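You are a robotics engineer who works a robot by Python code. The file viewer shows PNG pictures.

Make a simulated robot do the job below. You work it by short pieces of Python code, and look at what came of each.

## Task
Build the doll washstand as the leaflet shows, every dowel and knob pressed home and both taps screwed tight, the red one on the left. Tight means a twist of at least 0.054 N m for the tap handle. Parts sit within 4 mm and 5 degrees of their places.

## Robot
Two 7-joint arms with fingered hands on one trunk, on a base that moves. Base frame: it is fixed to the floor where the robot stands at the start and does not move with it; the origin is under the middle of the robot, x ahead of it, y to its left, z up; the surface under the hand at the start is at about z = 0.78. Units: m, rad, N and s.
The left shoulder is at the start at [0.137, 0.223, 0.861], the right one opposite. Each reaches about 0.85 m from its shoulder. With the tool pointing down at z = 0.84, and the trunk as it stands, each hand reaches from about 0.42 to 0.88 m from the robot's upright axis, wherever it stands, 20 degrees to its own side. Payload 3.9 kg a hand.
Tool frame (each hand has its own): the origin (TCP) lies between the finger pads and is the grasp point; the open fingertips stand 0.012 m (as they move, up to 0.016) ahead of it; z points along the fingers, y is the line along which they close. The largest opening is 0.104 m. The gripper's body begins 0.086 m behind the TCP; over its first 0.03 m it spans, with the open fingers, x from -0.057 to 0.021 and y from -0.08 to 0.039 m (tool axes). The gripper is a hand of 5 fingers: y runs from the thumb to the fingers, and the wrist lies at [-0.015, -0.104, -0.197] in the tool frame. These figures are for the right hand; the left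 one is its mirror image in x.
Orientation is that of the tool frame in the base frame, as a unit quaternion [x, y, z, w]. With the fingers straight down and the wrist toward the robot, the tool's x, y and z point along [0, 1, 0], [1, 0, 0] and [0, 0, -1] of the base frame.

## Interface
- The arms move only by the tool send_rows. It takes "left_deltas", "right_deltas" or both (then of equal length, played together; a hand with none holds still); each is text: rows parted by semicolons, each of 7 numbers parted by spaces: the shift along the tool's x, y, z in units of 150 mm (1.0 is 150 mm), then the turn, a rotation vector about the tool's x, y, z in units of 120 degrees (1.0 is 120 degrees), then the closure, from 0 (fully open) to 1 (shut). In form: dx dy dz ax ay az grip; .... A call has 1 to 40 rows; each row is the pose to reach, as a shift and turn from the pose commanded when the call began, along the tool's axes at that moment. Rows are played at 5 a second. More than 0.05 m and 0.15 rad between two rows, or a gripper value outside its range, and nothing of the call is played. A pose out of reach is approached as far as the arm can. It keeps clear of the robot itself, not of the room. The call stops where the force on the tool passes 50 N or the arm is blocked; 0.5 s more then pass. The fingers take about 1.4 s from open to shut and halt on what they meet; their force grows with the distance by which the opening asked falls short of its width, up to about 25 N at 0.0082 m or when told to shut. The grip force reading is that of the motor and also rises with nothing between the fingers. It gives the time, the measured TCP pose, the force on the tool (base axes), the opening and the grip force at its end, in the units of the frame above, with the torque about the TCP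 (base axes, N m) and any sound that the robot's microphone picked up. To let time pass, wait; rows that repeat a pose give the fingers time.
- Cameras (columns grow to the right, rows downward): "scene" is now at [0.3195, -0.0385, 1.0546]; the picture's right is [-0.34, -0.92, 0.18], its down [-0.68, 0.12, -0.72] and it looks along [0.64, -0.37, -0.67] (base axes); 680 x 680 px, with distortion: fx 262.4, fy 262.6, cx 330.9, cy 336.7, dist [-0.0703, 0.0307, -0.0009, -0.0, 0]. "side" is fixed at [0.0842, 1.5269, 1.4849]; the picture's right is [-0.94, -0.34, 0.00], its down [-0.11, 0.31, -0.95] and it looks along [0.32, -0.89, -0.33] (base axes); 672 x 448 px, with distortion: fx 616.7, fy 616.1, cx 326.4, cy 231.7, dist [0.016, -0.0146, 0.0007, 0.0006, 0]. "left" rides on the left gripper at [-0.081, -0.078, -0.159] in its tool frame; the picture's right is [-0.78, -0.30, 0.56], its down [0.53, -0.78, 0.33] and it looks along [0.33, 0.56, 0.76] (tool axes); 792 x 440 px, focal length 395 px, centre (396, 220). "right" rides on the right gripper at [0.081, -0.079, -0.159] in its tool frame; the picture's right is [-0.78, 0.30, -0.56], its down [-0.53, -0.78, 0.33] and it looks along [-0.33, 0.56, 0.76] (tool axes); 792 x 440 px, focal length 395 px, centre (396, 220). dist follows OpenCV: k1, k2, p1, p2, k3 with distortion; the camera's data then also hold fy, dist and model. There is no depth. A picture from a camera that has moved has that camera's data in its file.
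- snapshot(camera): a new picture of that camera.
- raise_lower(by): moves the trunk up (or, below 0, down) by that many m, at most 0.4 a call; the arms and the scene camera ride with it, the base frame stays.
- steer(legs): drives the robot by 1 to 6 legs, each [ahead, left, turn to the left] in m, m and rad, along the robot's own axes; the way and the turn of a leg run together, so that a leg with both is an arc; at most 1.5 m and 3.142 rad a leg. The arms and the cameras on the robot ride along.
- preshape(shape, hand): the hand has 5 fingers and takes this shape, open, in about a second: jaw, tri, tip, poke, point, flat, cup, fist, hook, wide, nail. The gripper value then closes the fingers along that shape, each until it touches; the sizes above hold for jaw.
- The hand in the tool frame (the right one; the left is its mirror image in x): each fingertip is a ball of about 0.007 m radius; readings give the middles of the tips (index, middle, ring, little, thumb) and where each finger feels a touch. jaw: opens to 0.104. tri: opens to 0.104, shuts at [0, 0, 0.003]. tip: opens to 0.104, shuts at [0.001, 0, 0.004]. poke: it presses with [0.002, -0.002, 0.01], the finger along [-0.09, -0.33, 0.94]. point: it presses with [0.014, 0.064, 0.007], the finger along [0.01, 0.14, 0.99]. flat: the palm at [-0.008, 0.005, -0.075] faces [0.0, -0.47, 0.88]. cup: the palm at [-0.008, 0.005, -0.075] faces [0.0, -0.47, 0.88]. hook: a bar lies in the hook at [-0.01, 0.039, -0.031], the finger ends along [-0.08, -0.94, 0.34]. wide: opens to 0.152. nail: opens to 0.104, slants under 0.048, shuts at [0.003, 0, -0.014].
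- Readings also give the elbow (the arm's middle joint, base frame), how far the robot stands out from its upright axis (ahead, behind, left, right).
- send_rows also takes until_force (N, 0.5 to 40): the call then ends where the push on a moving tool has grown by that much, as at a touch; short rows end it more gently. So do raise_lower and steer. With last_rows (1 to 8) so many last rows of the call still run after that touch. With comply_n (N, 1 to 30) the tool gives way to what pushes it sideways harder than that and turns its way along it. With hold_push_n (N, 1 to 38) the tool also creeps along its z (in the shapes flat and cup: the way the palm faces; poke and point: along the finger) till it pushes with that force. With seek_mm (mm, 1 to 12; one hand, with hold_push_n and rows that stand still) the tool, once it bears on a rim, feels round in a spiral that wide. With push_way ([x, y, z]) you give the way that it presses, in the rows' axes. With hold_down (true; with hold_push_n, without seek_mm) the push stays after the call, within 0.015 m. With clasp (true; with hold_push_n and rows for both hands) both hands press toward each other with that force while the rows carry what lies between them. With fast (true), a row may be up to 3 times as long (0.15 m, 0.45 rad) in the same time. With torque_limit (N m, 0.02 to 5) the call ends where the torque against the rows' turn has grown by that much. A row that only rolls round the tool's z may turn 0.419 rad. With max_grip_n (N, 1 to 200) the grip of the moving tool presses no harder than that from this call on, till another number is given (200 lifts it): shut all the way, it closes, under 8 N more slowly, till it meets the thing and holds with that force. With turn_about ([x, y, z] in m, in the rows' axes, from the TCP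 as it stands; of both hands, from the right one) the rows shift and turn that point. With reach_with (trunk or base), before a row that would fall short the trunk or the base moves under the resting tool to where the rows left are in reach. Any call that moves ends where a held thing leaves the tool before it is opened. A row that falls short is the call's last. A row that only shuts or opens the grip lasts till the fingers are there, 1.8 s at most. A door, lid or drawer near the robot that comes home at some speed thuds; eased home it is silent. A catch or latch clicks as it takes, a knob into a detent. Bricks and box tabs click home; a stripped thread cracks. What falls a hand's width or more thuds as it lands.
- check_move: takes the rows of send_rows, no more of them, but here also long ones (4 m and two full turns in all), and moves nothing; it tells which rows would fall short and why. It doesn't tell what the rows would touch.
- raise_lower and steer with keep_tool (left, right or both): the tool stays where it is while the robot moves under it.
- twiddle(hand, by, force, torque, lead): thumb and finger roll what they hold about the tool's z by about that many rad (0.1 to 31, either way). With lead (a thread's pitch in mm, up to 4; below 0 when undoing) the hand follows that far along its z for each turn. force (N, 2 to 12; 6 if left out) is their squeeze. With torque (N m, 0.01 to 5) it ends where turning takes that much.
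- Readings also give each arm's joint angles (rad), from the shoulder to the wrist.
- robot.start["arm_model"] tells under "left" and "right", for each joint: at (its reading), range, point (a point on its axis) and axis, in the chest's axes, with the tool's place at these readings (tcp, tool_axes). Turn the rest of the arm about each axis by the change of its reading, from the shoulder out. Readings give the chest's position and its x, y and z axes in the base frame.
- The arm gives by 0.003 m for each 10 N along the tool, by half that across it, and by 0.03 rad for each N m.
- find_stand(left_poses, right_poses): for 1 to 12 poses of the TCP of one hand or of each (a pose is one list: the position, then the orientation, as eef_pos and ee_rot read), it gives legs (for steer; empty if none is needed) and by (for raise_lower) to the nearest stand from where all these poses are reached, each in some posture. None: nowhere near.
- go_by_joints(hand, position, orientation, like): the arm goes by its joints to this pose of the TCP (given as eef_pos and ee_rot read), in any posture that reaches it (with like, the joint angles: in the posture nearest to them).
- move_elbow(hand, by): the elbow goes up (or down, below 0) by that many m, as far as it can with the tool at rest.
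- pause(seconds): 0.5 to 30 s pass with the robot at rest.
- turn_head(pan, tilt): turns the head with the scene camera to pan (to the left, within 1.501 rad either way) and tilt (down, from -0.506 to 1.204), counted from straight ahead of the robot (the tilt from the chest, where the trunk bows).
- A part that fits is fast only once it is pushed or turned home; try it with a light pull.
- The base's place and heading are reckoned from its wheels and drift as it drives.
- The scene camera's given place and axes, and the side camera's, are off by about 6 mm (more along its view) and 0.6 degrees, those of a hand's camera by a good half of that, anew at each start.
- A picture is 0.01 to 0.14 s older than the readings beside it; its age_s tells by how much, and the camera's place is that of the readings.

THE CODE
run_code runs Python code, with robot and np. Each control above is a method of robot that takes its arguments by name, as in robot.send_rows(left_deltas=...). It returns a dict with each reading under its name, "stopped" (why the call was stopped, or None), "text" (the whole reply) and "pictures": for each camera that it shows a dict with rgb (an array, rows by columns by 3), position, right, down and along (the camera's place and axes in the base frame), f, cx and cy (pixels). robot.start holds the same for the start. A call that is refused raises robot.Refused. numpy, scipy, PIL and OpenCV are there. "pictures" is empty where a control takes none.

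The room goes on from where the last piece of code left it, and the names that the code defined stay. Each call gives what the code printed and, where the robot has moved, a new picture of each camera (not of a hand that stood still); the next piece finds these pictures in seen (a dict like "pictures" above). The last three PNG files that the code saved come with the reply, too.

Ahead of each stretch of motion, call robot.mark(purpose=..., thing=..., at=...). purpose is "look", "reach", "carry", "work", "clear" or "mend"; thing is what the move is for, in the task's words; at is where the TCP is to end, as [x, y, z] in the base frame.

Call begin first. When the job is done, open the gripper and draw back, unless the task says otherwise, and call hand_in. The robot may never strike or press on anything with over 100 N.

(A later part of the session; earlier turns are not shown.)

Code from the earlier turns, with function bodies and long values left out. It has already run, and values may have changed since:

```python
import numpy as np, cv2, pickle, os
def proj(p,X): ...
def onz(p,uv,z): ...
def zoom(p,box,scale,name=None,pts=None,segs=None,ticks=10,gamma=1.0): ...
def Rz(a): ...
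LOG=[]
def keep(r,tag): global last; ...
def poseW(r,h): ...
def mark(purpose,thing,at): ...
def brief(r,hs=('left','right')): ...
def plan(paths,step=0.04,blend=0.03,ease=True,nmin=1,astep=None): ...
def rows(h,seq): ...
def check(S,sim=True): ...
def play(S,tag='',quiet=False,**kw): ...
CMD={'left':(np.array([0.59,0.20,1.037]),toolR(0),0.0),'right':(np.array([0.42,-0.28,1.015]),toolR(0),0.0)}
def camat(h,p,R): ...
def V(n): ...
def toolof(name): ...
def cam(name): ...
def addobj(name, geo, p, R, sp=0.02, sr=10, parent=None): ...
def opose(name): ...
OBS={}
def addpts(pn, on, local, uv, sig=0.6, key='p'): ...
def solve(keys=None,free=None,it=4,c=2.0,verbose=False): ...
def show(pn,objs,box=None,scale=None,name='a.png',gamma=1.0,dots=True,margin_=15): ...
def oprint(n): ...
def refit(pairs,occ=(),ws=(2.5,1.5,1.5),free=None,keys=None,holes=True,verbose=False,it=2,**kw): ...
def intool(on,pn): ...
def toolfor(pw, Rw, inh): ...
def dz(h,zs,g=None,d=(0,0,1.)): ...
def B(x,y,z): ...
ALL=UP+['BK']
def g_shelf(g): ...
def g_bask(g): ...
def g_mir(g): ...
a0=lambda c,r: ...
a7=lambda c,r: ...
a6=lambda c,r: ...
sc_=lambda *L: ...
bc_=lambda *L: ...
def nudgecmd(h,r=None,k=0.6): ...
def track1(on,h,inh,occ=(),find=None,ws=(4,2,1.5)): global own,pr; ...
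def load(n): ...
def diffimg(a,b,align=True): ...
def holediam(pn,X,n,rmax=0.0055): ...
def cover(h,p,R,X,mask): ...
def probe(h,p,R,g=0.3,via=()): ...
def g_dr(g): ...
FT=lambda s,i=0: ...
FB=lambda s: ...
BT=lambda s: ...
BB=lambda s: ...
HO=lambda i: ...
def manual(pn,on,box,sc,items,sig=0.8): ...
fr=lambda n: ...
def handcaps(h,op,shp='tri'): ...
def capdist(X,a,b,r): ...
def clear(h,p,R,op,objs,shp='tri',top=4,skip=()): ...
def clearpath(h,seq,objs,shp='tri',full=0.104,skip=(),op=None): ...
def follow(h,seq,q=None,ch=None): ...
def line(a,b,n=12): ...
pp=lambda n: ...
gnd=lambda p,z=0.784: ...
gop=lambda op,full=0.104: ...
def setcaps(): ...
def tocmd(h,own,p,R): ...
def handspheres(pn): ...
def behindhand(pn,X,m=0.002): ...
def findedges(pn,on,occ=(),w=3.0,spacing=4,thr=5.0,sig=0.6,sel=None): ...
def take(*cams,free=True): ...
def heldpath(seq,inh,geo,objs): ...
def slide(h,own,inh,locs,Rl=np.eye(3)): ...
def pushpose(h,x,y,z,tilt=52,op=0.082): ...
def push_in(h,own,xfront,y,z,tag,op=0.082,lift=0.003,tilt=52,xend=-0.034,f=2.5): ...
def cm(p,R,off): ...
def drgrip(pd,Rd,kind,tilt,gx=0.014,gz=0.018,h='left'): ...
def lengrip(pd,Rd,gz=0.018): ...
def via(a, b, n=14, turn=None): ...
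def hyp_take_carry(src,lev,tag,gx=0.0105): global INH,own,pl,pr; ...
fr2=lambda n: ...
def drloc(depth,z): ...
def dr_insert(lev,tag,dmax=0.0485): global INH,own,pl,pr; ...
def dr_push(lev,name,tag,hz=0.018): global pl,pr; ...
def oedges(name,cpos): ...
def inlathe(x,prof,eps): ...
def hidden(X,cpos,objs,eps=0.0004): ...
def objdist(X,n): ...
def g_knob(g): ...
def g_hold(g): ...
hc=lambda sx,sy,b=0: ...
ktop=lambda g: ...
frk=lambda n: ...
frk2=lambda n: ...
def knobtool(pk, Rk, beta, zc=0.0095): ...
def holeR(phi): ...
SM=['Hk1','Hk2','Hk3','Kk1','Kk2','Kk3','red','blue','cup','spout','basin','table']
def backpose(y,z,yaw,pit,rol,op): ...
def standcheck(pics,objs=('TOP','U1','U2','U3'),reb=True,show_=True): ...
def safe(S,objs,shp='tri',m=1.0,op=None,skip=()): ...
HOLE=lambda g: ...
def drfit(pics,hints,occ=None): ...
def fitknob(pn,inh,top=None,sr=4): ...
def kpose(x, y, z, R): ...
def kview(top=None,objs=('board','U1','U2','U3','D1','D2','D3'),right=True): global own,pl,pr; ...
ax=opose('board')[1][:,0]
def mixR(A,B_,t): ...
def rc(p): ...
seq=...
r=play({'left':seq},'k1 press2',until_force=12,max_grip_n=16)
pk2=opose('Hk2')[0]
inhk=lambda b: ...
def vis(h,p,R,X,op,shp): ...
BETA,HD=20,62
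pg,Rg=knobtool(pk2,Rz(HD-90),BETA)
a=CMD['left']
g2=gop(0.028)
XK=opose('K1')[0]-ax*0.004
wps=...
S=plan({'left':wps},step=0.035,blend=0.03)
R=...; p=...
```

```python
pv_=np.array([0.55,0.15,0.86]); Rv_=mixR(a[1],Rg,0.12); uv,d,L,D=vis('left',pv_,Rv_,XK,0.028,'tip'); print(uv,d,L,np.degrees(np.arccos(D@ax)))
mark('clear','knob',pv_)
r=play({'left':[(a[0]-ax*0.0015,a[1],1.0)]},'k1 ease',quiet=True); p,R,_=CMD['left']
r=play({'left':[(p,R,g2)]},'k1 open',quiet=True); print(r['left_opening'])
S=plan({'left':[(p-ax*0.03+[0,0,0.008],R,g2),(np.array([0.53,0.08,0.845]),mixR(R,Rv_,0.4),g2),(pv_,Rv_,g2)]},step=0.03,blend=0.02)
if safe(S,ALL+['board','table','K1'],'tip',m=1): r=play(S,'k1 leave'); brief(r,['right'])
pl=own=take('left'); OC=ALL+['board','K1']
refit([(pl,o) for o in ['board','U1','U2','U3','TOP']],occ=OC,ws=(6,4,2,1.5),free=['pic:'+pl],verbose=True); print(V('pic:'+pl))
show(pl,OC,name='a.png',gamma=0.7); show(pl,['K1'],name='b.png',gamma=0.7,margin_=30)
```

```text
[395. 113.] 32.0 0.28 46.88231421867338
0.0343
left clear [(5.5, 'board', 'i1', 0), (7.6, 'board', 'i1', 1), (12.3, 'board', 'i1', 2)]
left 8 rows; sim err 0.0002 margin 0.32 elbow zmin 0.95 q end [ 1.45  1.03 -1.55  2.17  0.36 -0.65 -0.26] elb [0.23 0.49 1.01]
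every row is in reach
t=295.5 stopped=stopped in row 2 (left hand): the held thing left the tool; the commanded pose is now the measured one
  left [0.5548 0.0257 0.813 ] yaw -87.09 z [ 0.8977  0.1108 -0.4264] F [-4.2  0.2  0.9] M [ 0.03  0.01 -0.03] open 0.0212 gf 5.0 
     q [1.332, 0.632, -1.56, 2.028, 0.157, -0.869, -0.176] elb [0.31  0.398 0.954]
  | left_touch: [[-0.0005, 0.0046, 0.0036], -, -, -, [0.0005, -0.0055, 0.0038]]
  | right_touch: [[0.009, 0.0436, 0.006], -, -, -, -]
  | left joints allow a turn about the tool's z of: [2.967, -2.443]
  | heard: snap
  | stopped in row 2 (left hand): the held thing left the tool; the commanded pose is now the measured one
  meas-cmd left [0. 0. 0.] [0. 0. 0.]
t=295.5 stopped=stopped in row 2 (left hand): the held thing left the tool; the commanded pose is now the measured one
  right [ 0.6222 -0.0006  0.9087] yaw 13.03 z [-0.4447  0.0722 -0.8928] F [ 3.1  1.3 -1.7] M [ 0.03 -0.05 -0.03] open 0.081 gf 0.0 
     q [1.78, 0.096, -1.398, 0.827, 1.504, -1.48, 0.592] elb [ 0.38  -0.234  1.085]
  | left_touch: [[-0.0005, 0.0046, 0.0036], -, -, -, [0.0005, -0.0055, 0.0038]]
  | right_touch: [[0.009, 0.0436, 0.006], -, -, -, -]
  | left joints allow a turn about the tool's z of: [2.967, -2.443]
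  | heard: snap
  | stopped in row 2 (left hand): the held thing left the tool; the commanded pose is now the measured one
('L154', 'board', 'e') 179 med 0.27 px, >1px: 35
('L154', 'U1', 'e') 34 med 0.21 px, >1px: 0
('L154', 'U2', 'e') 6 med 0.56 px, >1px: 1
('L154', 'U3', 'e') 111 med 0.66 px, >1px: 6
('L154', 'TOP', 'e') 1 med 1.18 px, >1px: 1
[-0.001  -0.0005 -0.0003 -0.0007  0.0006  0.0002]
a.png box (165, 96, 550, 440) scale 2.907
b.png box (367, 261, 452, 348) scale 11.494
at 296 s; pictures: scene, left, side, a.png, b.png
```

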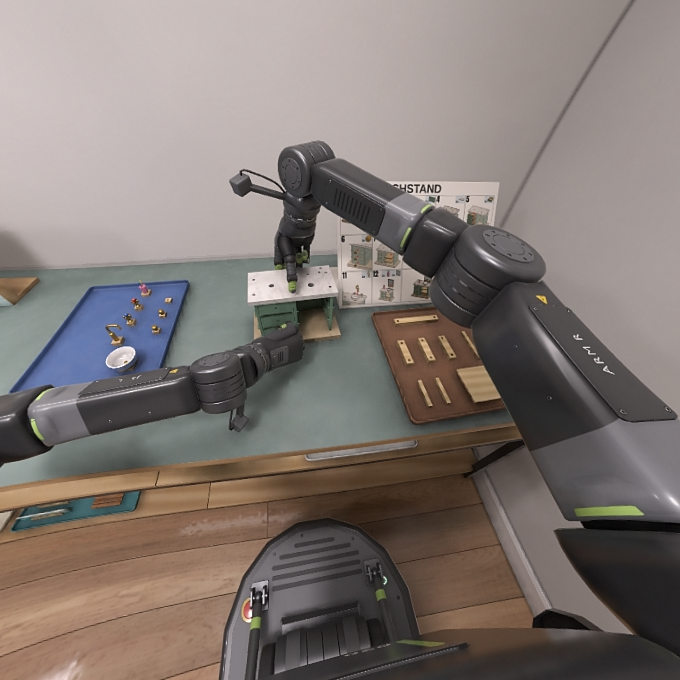

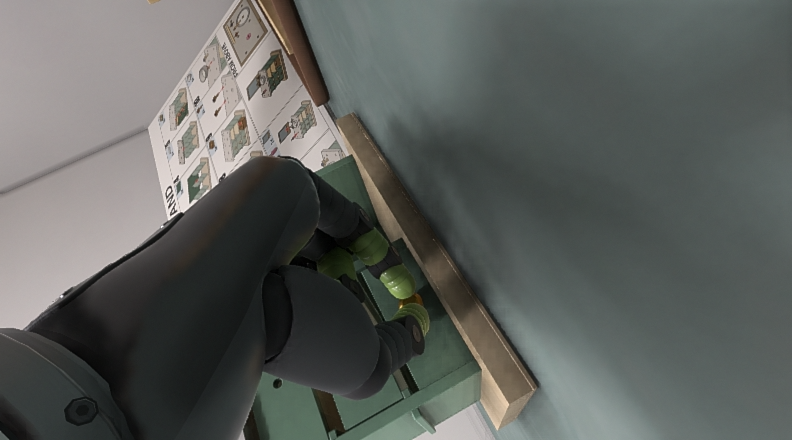

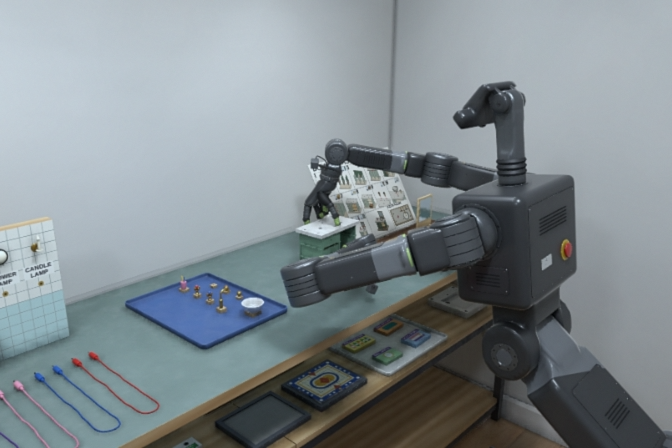

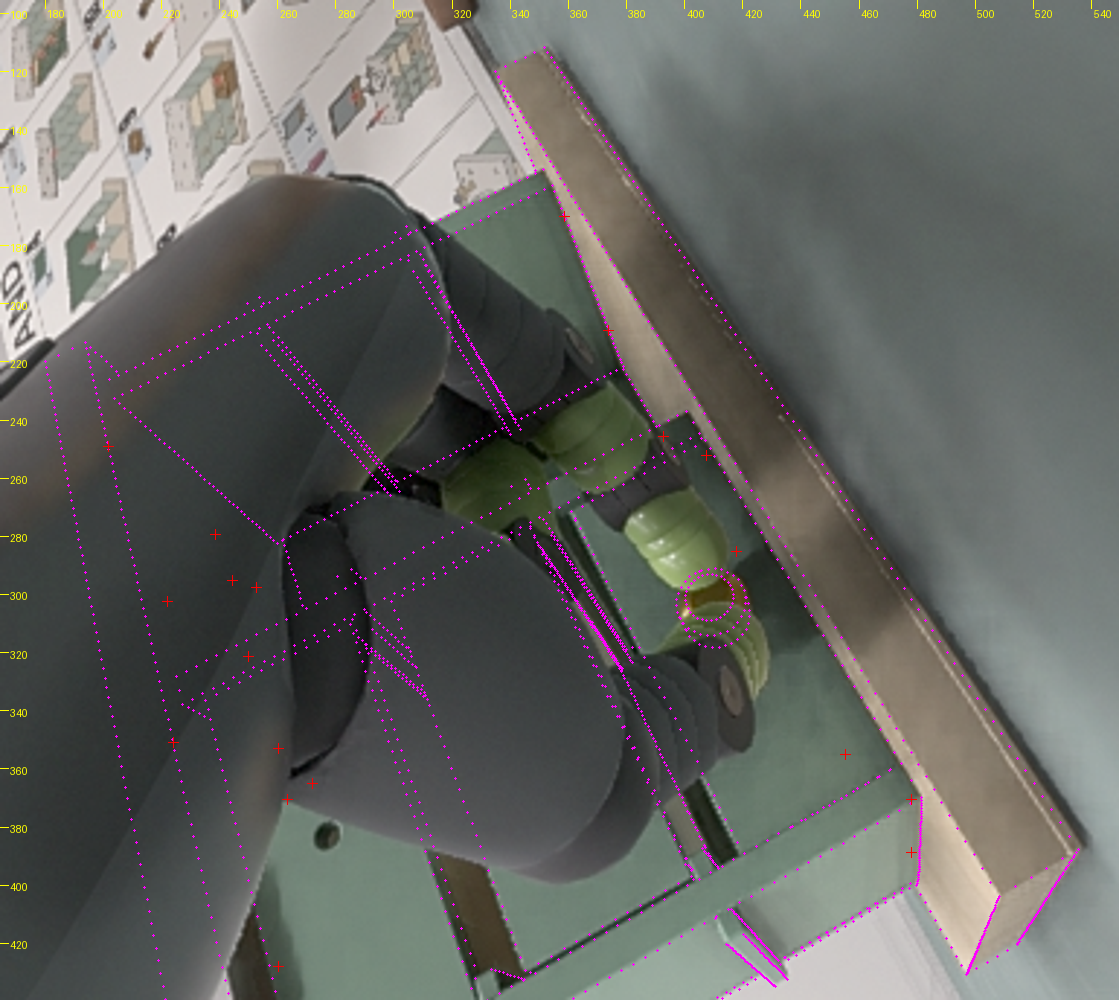

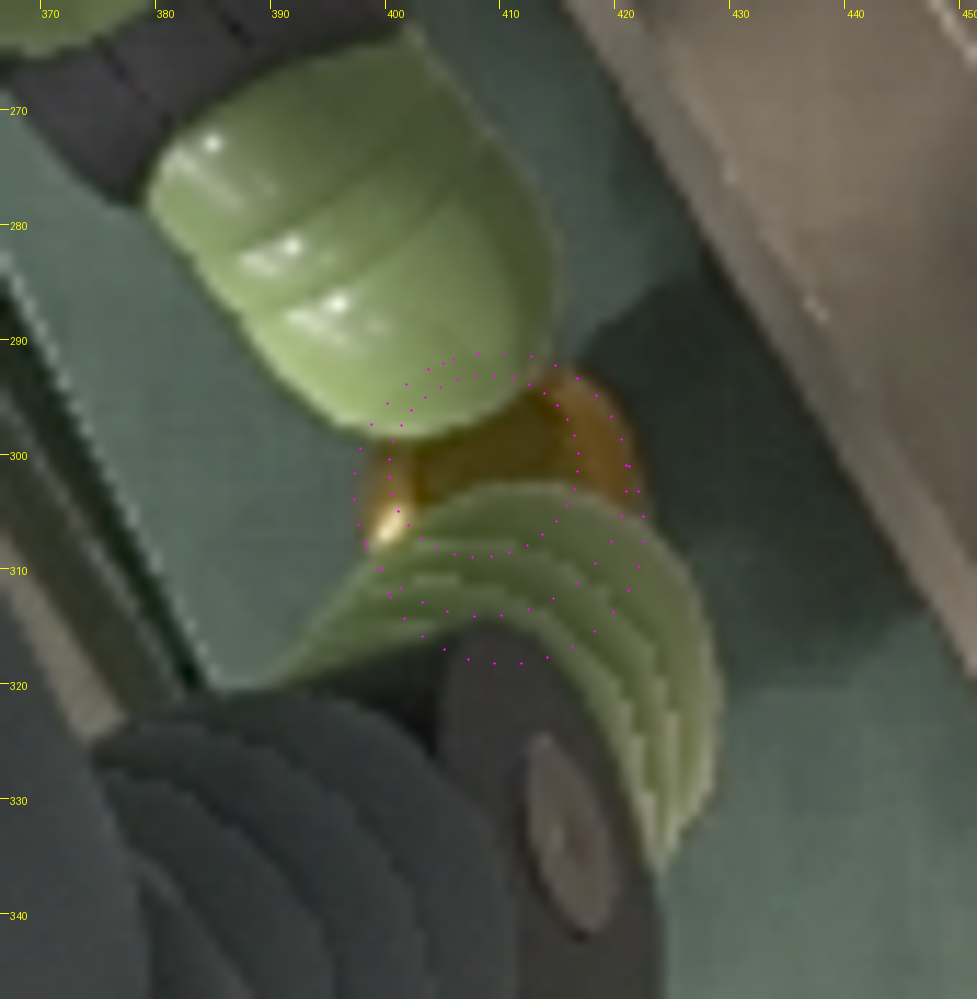

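```python
for e in LOG[-3:]:
    rr=e[1] if isinstance(e,(tuple,list)) else e
    print('=====',e[0] if isinstance(e,(tuple,list)) else rr.get('tag')); print('\n'.join(l for l in rr['text'].split('\n') if not l.startswith(('right_j','right_e','chest','stands','robot x','head','trunk','right_s','right_o','right_g','right_f','right_m'))))
print(g2,CMD['left'][2],[round(s[2],2) for s in S['left']]); print(rows('left',S['left'])[:300])
```

```text
===== k1 ease
clock: 293.3
left_eef_pos: [0.6424, -0.0539, 0.8123]
left_ee_rot: [0.826, -0.177, 0.535, 0.022]
left_contact_force: [-1.4, 0.0, -0.1]
left_moment: [-0.02, -0.01, -0.05]
left_opening: 0.0058
left_grasp_force: 7.1
left_shape: tip
left_fingertips: [[-0.0009, 0.0092, 0.0044], [0.0081, -0.0028, -0.0585], [0.0255, -0.0037, -0.065], [0.0372, -0.0056, -0.0706], [-0.0006, -0.0119, 0.0033]]
left_touch: [[0.0006, 0.005, 0.0044], -, -, -, [0.0003, -0.0059, 0.0024]]
left_joint angles: [1.337, 0.63, -1.566, 2.021, 0.157, -0.864, -0.173]
left_elbow: [0.5487, 0.3828, 0.9549]
right_contact_force: [5.4, -0.4, 0.3]
right_touch: [[0.0091, 0.0427, 0.0066], -, -, -, -]
left joints allow a turn about the tool's z of: [2.967, -2.443]
===== k1 open
clock: 294.8
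left_eef_pos: [0.6419, -0.054, 0.8124]
left_ee_rot: [0.826, -0.175, 0.535, 0.022]
left_contact_force: [-1.9, -0.2, -0.2]
left_mean force: [-1.21, 0.08, -0.23]
left_moment: [0.01, 0.0, -0.03]
left_opening: 0.0343
left_grasp_force: 4.3
left_shape: tip
left_fingertips: [[-0.0001, 0.0239, 0.0038], [0.0093, -0.0044, -0.0477], [0.0256, -0.0069, -0.0562], [0.0367, -0.0084, -0.0639], [-0.0005, -0.0267, 0.0031]]
left_touch: [[0.0053, 0.0248, 0.0112], -, -, -, -]
left_joint angles: [1.337, 0.63, -1.566, 2.021, 0.157, -0.864, -0.173]
left_elbow: [0.5487, 0.3828, 0.9549]
right_contact_force: [3.6, -0.5, -1.3]
right_touch: [[0.0091, 0.0426, 0.0052], -, -, -, -]
left joints allow a turn about the tool's z of: [2.967, -2.443]
===== k1 leave
clock: 295.5
left_eef_pos: [0.6398, -0.0533, 0.813]
left_ee_rot: [0.826, -0.175, 0.535, 0.022]
left_contact_force: [-3.8, 1.7, 0.9]
left_moment: [0.03, 0.0, -0.03]
left_opening: 0.0212
left_grasp_force: 5.0
left_shape: tip
left_fingertips: [[-0.0018, 0.0085, 0.0011], [0.0079, -0.0041, -0.0534], [0.0241, -0.008, -0.0611], [0.036, -0.0067, -0.0669], [-0.0001, -0.0111, 0.0001]]
left_touch: [[-0.0005, 0.0046, 0.0036], -, -, -, [0.0005, -0.0055, 0.0038]]
left_joint angles: [1.332, 0.632, -1.56, 2.028, 0.157, -0.869, -0.176]
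left_elbow: [0.5473, 0.3822, 0.9542]
right_contact_force: [3.4, 0.1, -1.7]
right_touch: [[0.009, 0.0436, 0.006], -, -, -, -]
left joints allow a turn about the tool's z of: [2.967, -2.443]
heard: snap
stopped in row 2 (left hand): the held thing left the tool; the commanded pose is now the measured one
0.7307692307692307 0.7307692307692307 [0.73, 0.73, 0.73, 0.73, 0.73, 0.73, 0.73, 0.73]
-0.02482 0.00208 -0.06110 0.00064 -0.00147 0.00032 0.73077; -0.03615 -0.03505 -0.17692 0.00090 -0.00164 -0.00034 0.73077; 0.01608 -0.20657 -0.19232 0.00222 -0.00253 -0.00378 0.73077; 0.07127 -0.38663 -0.19486 0.00363 -0.00348 -0.00747 0.73077; 0.11017 -0.56606 -0.15340 0.00534 -0.00463 -0.01189 0.73
at 296 s; pictures: none, as the robot has not moved
```

```python
rr=LOG[-2][1] if isinstance(LOG[-2],(tuple,list)) else LOG[-2]
p_,R_=poseW(rr,'left'); p_=p_+V('pic:'+pl)[:3]+(toolof(pl)[0]-V('pic:'+pl)[:3]-poseW(last,'left')[0]); pbo,RBo=opose('board')
print('touch',(p_+R_@np.array(rr['left_touch'][0])-pbo)@RBo*1000,'tip',(p_+R_@np.array(rr['left_fingertips'][0])-pbo)@RBo*1000)
a=CMD['left']; BETA,HD=20,62; ZC=0.011; pg,Rg=knobtool(pk2,Rz(HD-90),BETA,ZC)
wps=[(a[0]-ax*0.028+[0,0,0.008],a[1],gop(0.02)),(np.array([0.54,0.11,0.865]),mixR(a[1],Rg,0.3),g2),(np.array([0.60,0.22,0.88]),mixR(a[1],Rg,0.68),g2),(pg+[-0.01,-0.02,0.055],Rg,g2),(pg+[0,0,0.027],Rg,g2)]
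S=plan({'left':wps},step=0.035,blend=0.025)
if safe(S,ALL+['board']+[s for s in SM if s!='Kk1'],'tip',m=3):
    mark('reach','knob',pg); r=play(S,'k2 hover'); brief(r,['right']); print(r['left_fingertips'])
pl=own=take('left'); show(pl,['Hk1','Hk2','Kk2','Hk3','Kk3'],name='a.png',gamma=0.8); show(pl,['Hk2','Kk2'],name='b.png',gamma=0.8,margin_=15)
```

```text
touch [-41.4293  14.0886  14.106 ] tip [-50.4298  15.2656  12.5774]
left clear [(9.7, 'board', 'i1', 0), (11.0, 'TOP', 'i3', 27), (11.2, 'TOP', 'i3', 28)]
left 33 rows; sim err 0.0001 margin 0.08 elbow zmin 0.88 q end [ 1.07  0.45 -0.48  1.35  0.15 -1.59  1.41] elb [0.3  0.36 0.89]
every row is in reach
t=303.4 stopped=None
  left [0.6873 0.3294 0.8305] yaw 62.02 z [ 0.3006 -0.1595 -0.9403] F [ 0.4 -0.2  0.4] M [ 0.01 -0.04 -0.02] open 0.025 gf 0.0 
     q [1.066, 0.461, -0.482, 1.365, 0.148, -1.597, 1.407] elb [0.299 0.358 0.89 ]
  | right_touch: [[0.0087, 0.0427, 0.0073], -, -, -, -]
  | left joints allow a turn about the tool's z of: [2.443, -1.222]
  meas-cmd left [ 0.5  1.1 -0.7] [0.06 0.09 0.02]
t=303.4 stopped=None
  right [ 0.6226 -0.0004  0.9089] yaw 13.03 z [-0.4447  0.0722 -0.8928] F [1.7 0.6 0.6] M [ 0.   -0.09 -0.05] open 0.082 gf 0.0 
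     q [1.78, 0.098, -1.398, 0.831, 1.504, -1.48, 0.593] elb [ 0.38  -0.236  1.08 ]
  | right_touch: [[0.0087, 0.0427, 0.0073], -, -, -, -]
  | left joints allow a turn about the tool's z of: [2.443, -1.222]
[[-0.0003, 0.0212, 0.004], [0.0081, -0.0032, -0.0479], [0.0249, -0.0071, -0.0563], [0.0364, -0.0081, -0.0618], [-0.0004, -0.0214, 0.0027]]
a.png box (320, 226, 521, 440) scale 4.673
b.png box (390, 294, 458, 364) scale 12.000
at 303 s; pictures: scene, left, side, a.png, b.png
```

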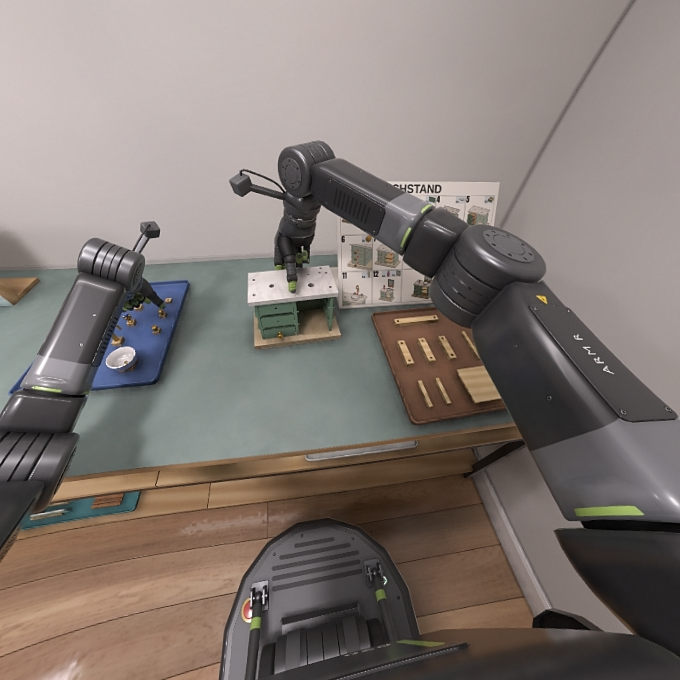

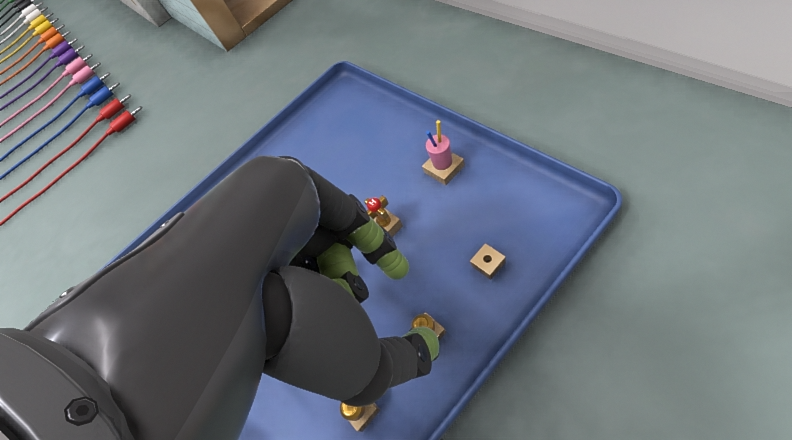

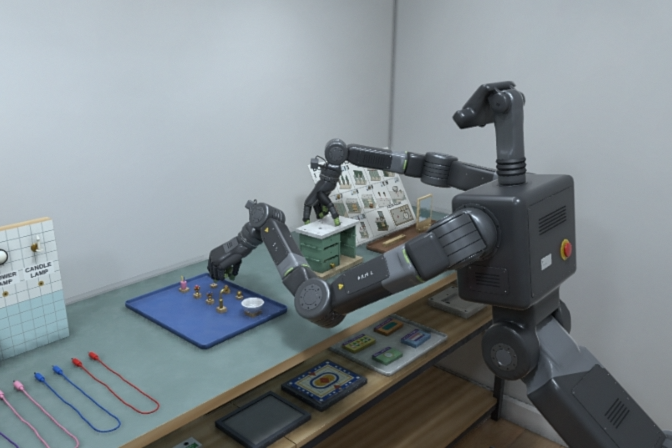

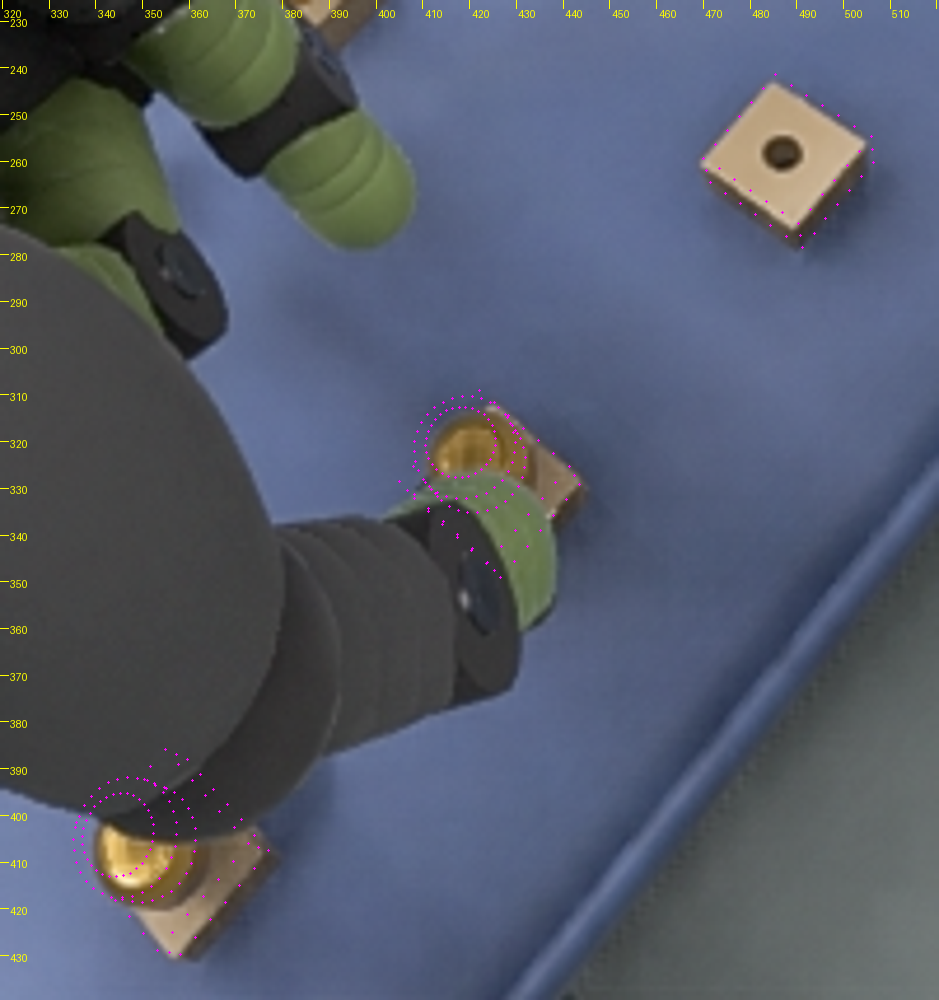

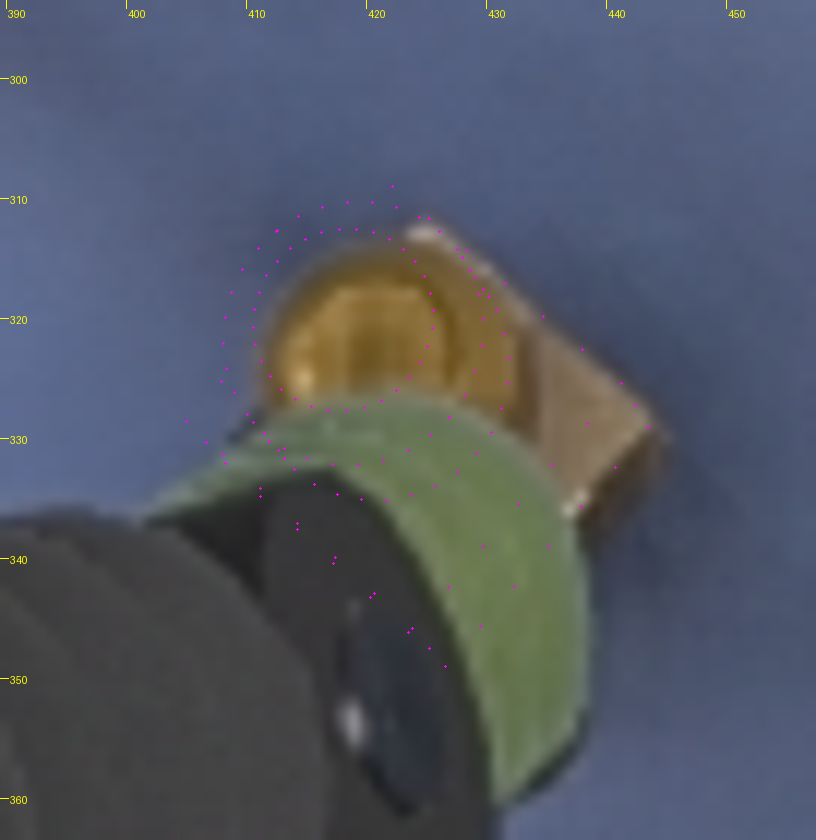

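```python
c=cam(pl)
print('H1',onz(c,(487,258.3),0.7903),[onz(c,q,0.7903) for q in ((485,243),(504.7,256.5),(489.7,274.6),(469.5,260.7))])
print('K2',onz(c,(420,323.6),0.7903+0.0133),[onz(c,q,0.7903) for q in ((424.3,311.8),(444.2,328.8))])
print('K3',onz(c,(347,408),0.7903+0.0133),[onz(c,q,0.7903) for q in ((356.3,430.5),(376.5,407.5))])
for k in [k for k in OBS if k[1] in('Hk2','Kk2') and k[0]==pl]: del OBS[k]
addobj('Hk2','khold',[0.6878,0.3238,0.7903],Rz(0),[0.002,0.002,0.0003],[0.05,0.05,4]); addobj('Kk2','knob',[0,0,0],np.eye(3),[0.0002,0.0002,0.00001],[0.3,0.3,0.01],parent='Hk2')
addpts(pl,'Hk2',lambda g:[hc(1,1)(g),hc(1,-1)(g)],[(424.3,311.8),(444.2,328.8)],0.5); addpts(pl,'Kk2',lambda g:[ktop(g)],[(420,323.6)],0.5)
solve([(pl,'Hk2','p'),(pl,'Kk2','p')],free=['obj:Hk2','obj:Kk2'],verbose=True); oprint('Kk2')
show(pl,['Hk2','Kk2'],name='b.png',gamma=0.8,margin_=15)
```

```text
H1 [0.7427 0.3231 0.7903] [array([0.75  , 0.3302, 0.7903]), array([0.7497, 0.3157, 0.7903]), array([0.7354, 0.3157, 0.7903]), array([0.7353, 0.3303, 0.7903])]
K2 [0.6872 0.3235 0.8036] [array([0.6948, 0.3309, 0.7903]), array([0.6947, 0.3157, 0.7903])]
K3 [0.6316 0.3237 0.8036] [array([0.6253, 0.3168, 0.7903]), array([0.6403, 0.3164, 0.7903])]
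('L155', 'Hk2', 'p') 4 med 0.19 px, >1px: 0
('L155', 'Kk2', 'p') 2 med 0.13 px, >1px: 0
Kk2 [687.3 323.4 790.3] rpy [-0.02 -0.03 -0.51] sd [0.17 0.18 0.01] [0.3  0.3  0.01]
b.png box (392, 297, 460, 367) scale 12.000
at 303 s; pictures: b.png
```

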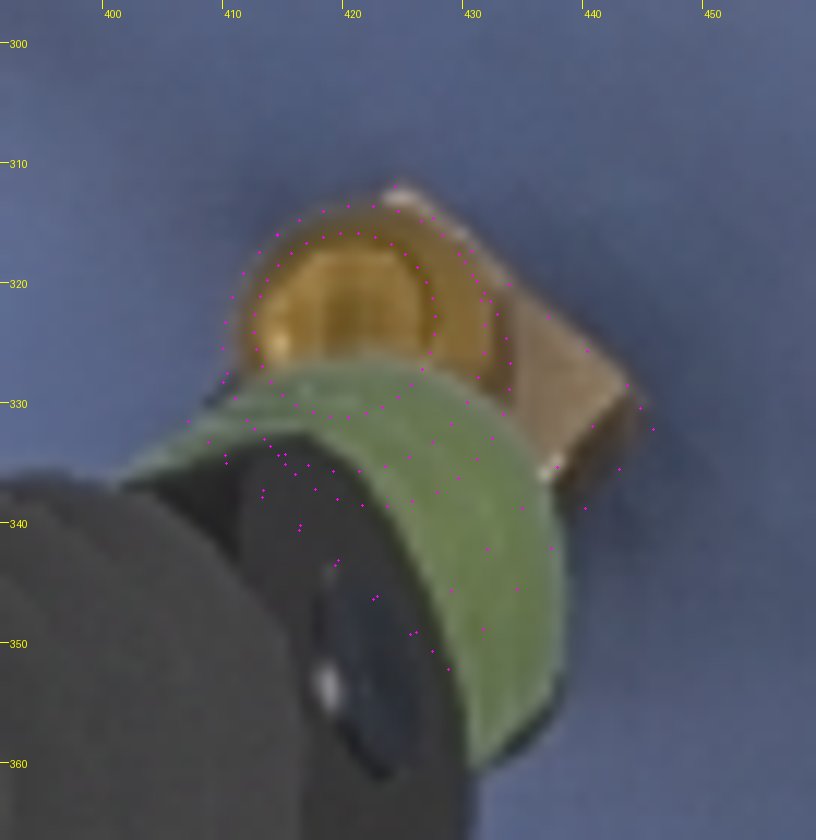

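```python
pk=opose('Kk2')[0]; pg,Rg=knobtool(pk,Rz(HD-90),BETA,ZC); pc,Rc=tocmd('left',own,pg,Rg); print((pc-CMD['left'][0])*1000)
S=plan({'left':[(pc+[0,0,0.013],Rc,gop(0.026)),(pc,Rc,gop(0.022))]},step=0.012,blend=0.01)
if check(S):
    mark('reach','knob',pg); r=play(S,'k2 down',until_force=4)
pl=own=take('left'); tp,tR=toolof(own); print((tp-pg)*1000)
show(pl,['Hk2','Kk2'],name='b.png',gamma=0.8,margin_=30); print(r['left_fingertips']); print(intool('Kk2',pl)[0]*1000+intool('Kk2',pl)[1][:,2]*11)
```

```text
[ -1.2402  -2.7725 -26.1908]
left 4 rows; sim err 0.0001 margin 0.42 elbow zmin 0.88 q end [ 1.02  0.45 -0.49  1.35  0.13 -1.55  1.43] elb [0.29 0.36 0.88]
every row is in reach
t=304.9 stopped=None
  left [0.6872 0.3267 0.8058] yaw 62.02 z [ 0.3006 -0.1595 -0.9403] F [-0.1 -0.7  0. ] M [-0.01 -0.   -0.02] open 0.0211 gf 0.1 
     q [1.021, 0.454, -0.485, 1.358, 0.129, -1.553, 1.428] elb [0.291 0.361 0.88 ]
  | right_touch: [[0.0085, 0.0418, 0.006], -, -, -, -]
  | left joints allow a turn about the tool's z of: [2.443, -1.222]
  meas-cmd left [1.6 1.1 0.8] [0.09 0.14 0.03]
[-0.0123  0.544   1.0184]
b.png box (364, 262, 466, 366) scale 9.615
[[0.0004, 0.0185, 0.0038], [0.0081, -0.0032, -0.0479], [0.0249, -0.0071, -0.0563], [0.0364, -0.0081, -0.0618], [0.0001, -0.019, 0.0026]]
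[-0.8996 -2.4761  4.5441]
at 305 s; pictures: scene, left, side, b.png
```

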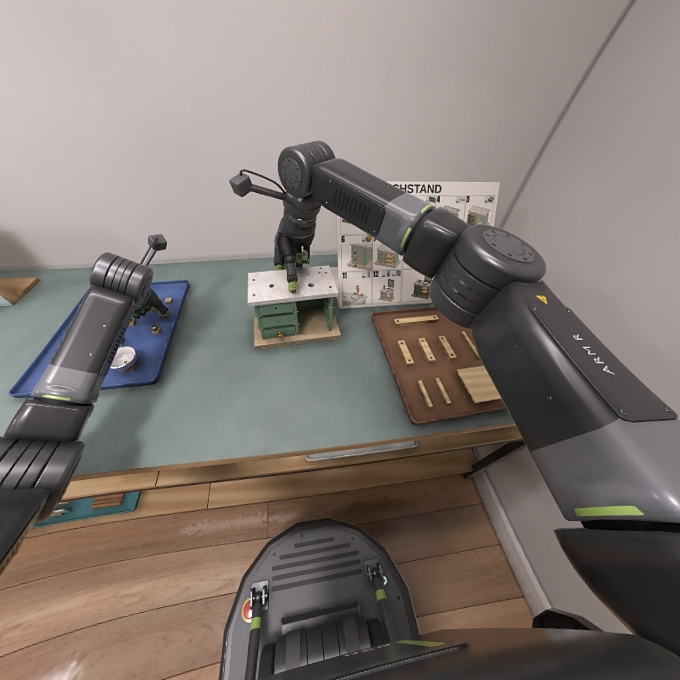

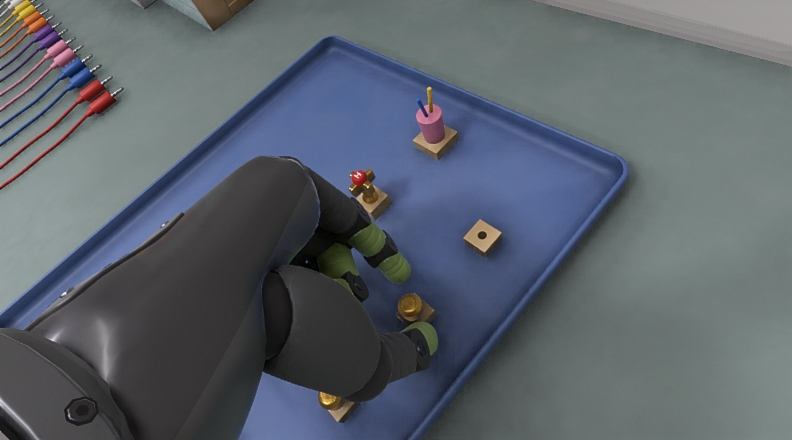

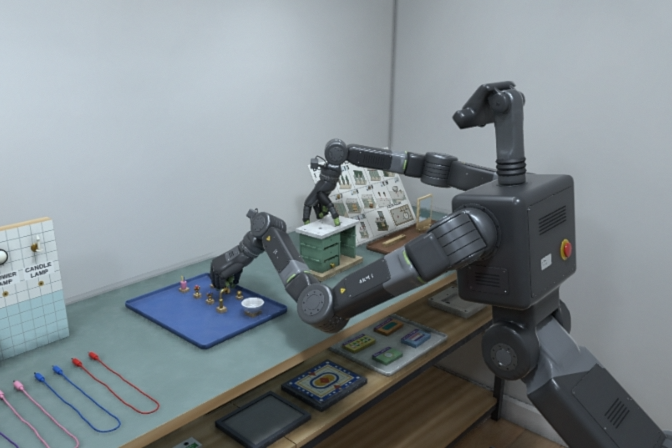

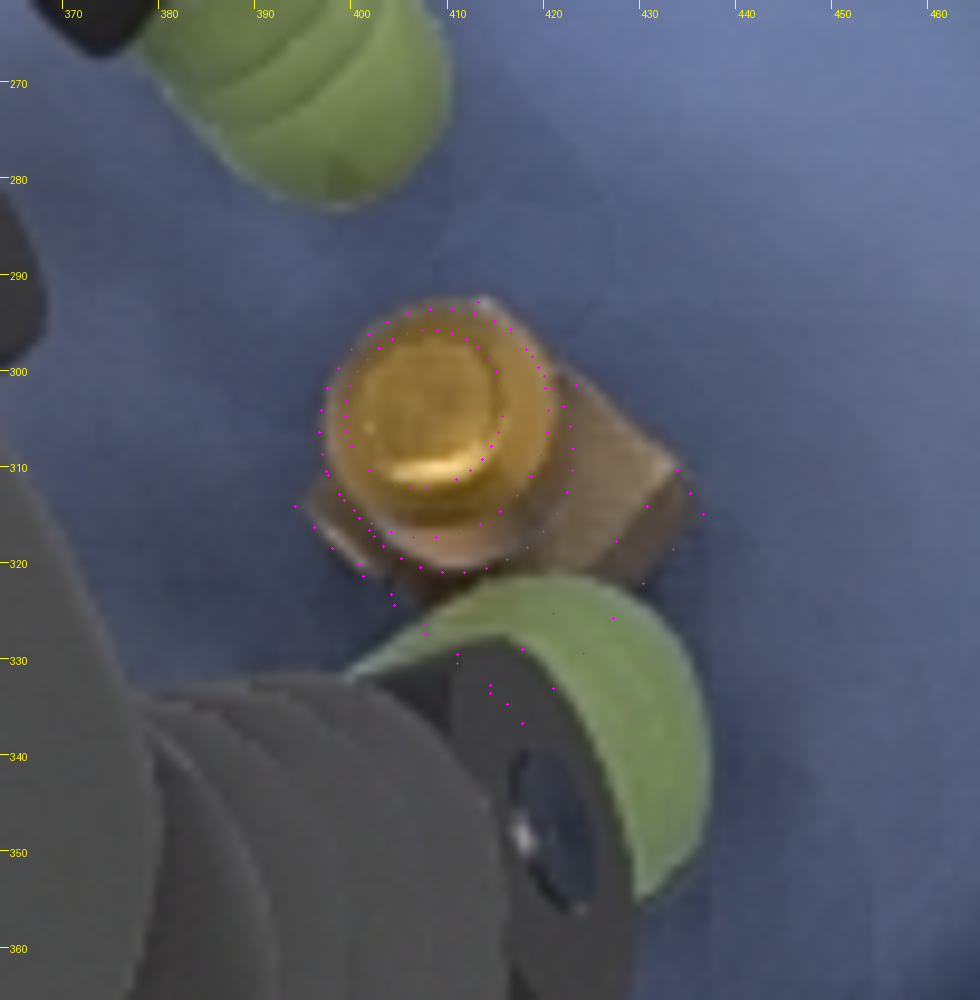

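```python
p,R,g_=CMD['left']; p2=p+[0,-0.0004,-0.0013]
r=play({'left':[(p2,R,g_),(p2,R,1.0)]},'k2 pinch',max_grip_n=7); print(r['left_fingertips'])
pl=own=take('left'); I0=intool('Kk2',pl); print(I0[0]*1000)
mark('carry','knob',p2+[0,0,0.03]); r=play(dz('left',[0.003,0.008,0.016,0.028]),'k2 lift'); print(r['left_fingertips'])
pl=own=take('left'); Rin=Rg.T@Rz(HD-90); INH=(I0[0],Rin); tp,tR=toolof(own); addobj('h','knob',tp+tR@INH[0],tR@INH[1],0.002,5)
show(pl,['h'],name='a.png',gamma=0.8,margin_=15)
```

```text
t=306.4 stopped=None
  left [0.6862 0.3268 0.8043] yaw 62.02 z [ 0.3006 -0.1595 -0.9403] F [0.3 0.  0. ] M [ 0.    0.   -0.01] open 0.008 gf 3.0 
     q [1.018, 0.452, -0.487, 1.358, 0.127, -1.552, 1.431] elb [0.291 0.357 0.882]
  | left_touch: [[0.0006, 0.0044, 0.0034], -, -, -, [0.0008, -0.0071, 0.0033]]
  | right_touch: [[0.0093, 0.0417, 0.0067], -, -, -, -]
  | left joints allow a turn about the tool's z of: [2.443, -1.222]
  meas-cmd left [0.6 1.6 0.6] [0.09 0.14 0.03]
[[-0.0025, 0.0099, 0.0044], [0.0079, -0.0043, -0.0518], [0.0254, -0.0073, -0.0601], [0.0361, -0.0082, -0.0657], [-0.0004, -0.0113, 0.0024]]
[ 2.4363 -1.2181 13.2729]
t=307.7 stopped=None
  left [0.6858 0.325  0.8321] yaw 62.02 z [ 0.3006 -0.1595 -0.9403] F [-0.2 -0.2 -0.6] M [ 0.01 -0.01  0.02] open 0.0067 gf 3.0 
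     q [1.061, 0.452, -0.475, 1.377, 0.138, -1.607, 1.405] elb [0.301 0.359 0.887]
  | left_touch: [[0.0, 0.0058, 0.0041], -, -, -, [-0.0001, -0.006, 0.0029]]
  | right_touch: [[0.0088, 0.0421, 0.006], -, -, -, -]
  | left joints allow a turn about the tool's z of: [2.443, -1.222]
  meas-cmd left [ 0.2 -0.2  0.4] [0.09 0.14 0.03]
[[-0.0001, 0.0111, 0.004], [0.0077, -0.0032, -0.0535], [0.0246, -0.0058, -0.0617], [0.0358, -0.0074, -0.0688], [-0.0004, -0.0113, 0.0024]]
a.png box (379, 275, 436, 332) scale 12.000
at 308 s; pictures: scene, left, side, a.png
```

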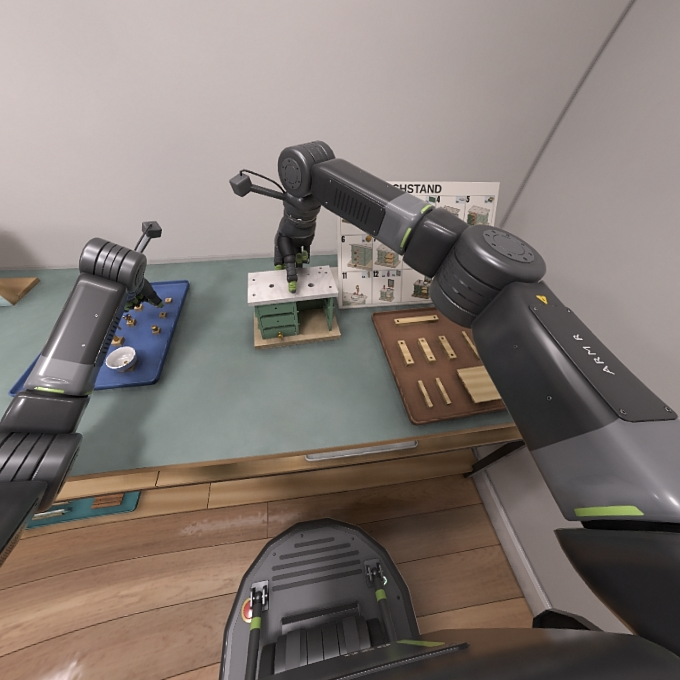

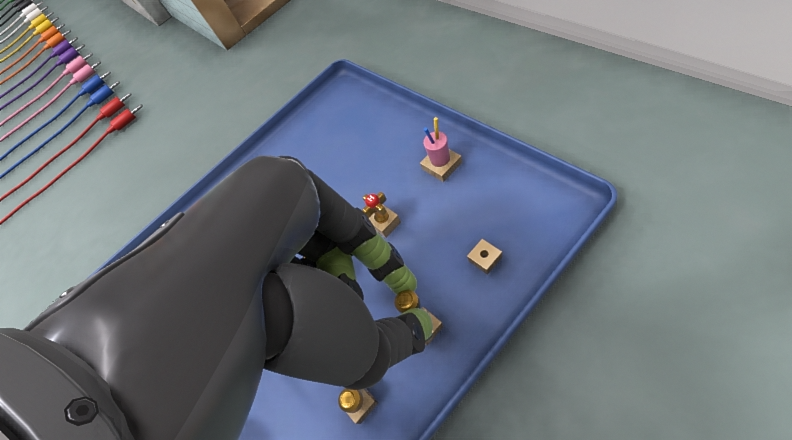

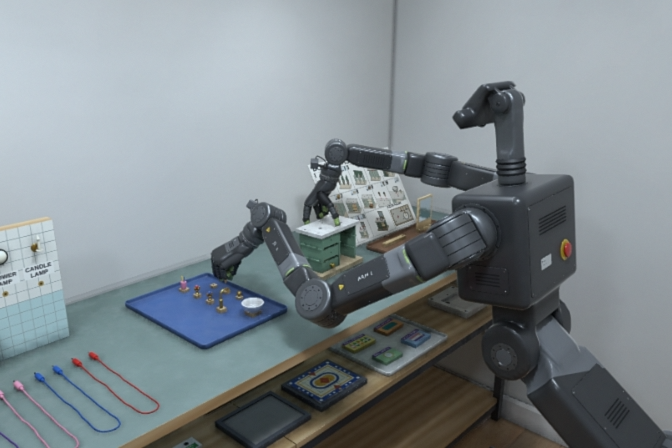

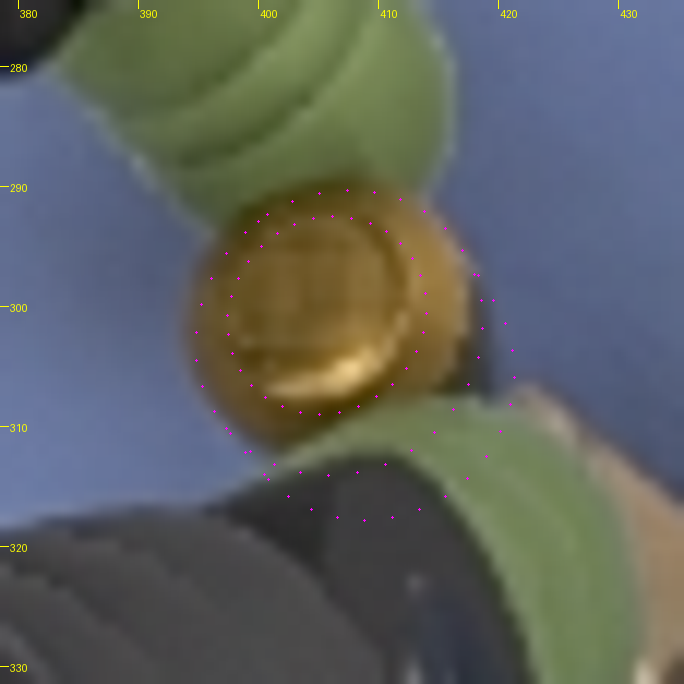

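```python
def knob_carry(hz,tag,phi=8):
    global pl,own
    ph,Rh=toolfor(B(-0.039-0.017,0.039,hz+0.0005),holeR(phi),INH); nudgecmd('left',k=0.6); a=CMD['left']
    S=plan({'left':[(a[0]+[-0.025,-0.02,0.03],mixR(a[1],Rh,0.1),1.0),(np.array([0.57,0.18,max(0.885,ph[2]+0.01)]),mixR(a[1],Rh,0.6),1.0),(ph+[-0.022,0.016,0.008],Rh,1.0),(ph,Rh,1.0)]},step=0.035,blend=0.03)
    if safe(S,ALL+['board']+KDONE+[s for s in SM if s not in KGONE],'tip',op=0.009,m=6):
        mark('carry','knob',ph); r=play(S,tag); print(r['left_fingertips'])
        pl=own=take('left'); tp,tR=toolof(own); addobj('h','knob',tp+tR@INH[0],tR@INH[1],0.002,5)
        refit([(pl,o) for o in ['board','U1','U2','U3','TOP']],occ=OC,ws=(6,4,2,1.5),free=['pic:'+pl],verbose=True); print(V('pic:'+pl))
        tp,tR=toolof(own); addobj('h','knob',tp+tR@INH[0],tR@INH[1],0.002,5)
        show(pl,OC,box=(230,120,560,440),name='a.png',gamma=0.7); zoom(cam(pl),(385,282,425,320),24,'b.png',gamma=0.7,ticks=5)
KDONE=['K1']; KGONE=['Kk1','Kk2']; OC=ALL+['board','h','K1']
INH=(I0[0]+np.array([0.0004,0.0006,-0.0003]),Rin)
knob_carry(0.0535,'k2 carry')
```

```text
left clear [(19.6, 'D2', 'thumb', 88), (20.3, 'U3', 'i1', 77), (20.6, 'U3', 'i1', 76)]
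left 30 rows; sim err 0.0001 margin 0.28 elbow zmin 0.88 q end [ 1.27  0.65 -1.46  2.13  0.09 -0.94 -0.24] elb [0.3  0.4  0.94]
every row is in reach
t=314.6 stopped=None
  left [0.542  0.0248 0.8482] yaw -86.88 z [ 0.9359  0.0989 -0.3382] F [-0.   0.1 -0.2] M [ 0.02  0.01 -0.02] open 0.0049 gf 3.0 
     q [1.276, 0.653, -1.475, 2.129, 0.082, -0.937, -0.23] elb [0.299 0.408 0.945]
  | left_touch: [[0.0002, 0.0059, 0.0039], -, -, -, [0.0003, -0.0058, 0.003]]
  | right_touch: [[0.0088, 0.0424, 0.006], -, -, -, -]
  | left joints allow a turn about the tool's z of: [3.142, -2.443]
  meas-cmd left [ 1.3 -0.1 -0.8] [ 0.02 -0.05 -0.  ]
[[-0.0019, 0.0113, 0.0058], [0.0077, -0.0032, -0.0535], [0.025, -0.0051, -0.0597], [0.0368, -0.0074, -0.0673], [-0.0016, -0.0117, 0.0032]]
('L159', 'board', 'e') 194 med 0.27 px, >1px: 49
('L159', 'U1', 'e') 108 med 0.31 px, >1px: 8
('L159', 'U2', 'e') 61 med 0.20 px, >1px: 6
('L159', 'U3', 'e') 190 med 0.55 px, >1px: 8
('L159', 'TOP', 'e') 2 med 0.44 px, >1px: 0
[-0.0005  0.0005 -0.0011  0.0003 -0.0008  0.0014]
a.png box (230, 120, 560, 440) scale 3.125
at 315 s; pictures: scene, left, side, a.png, b.png
```

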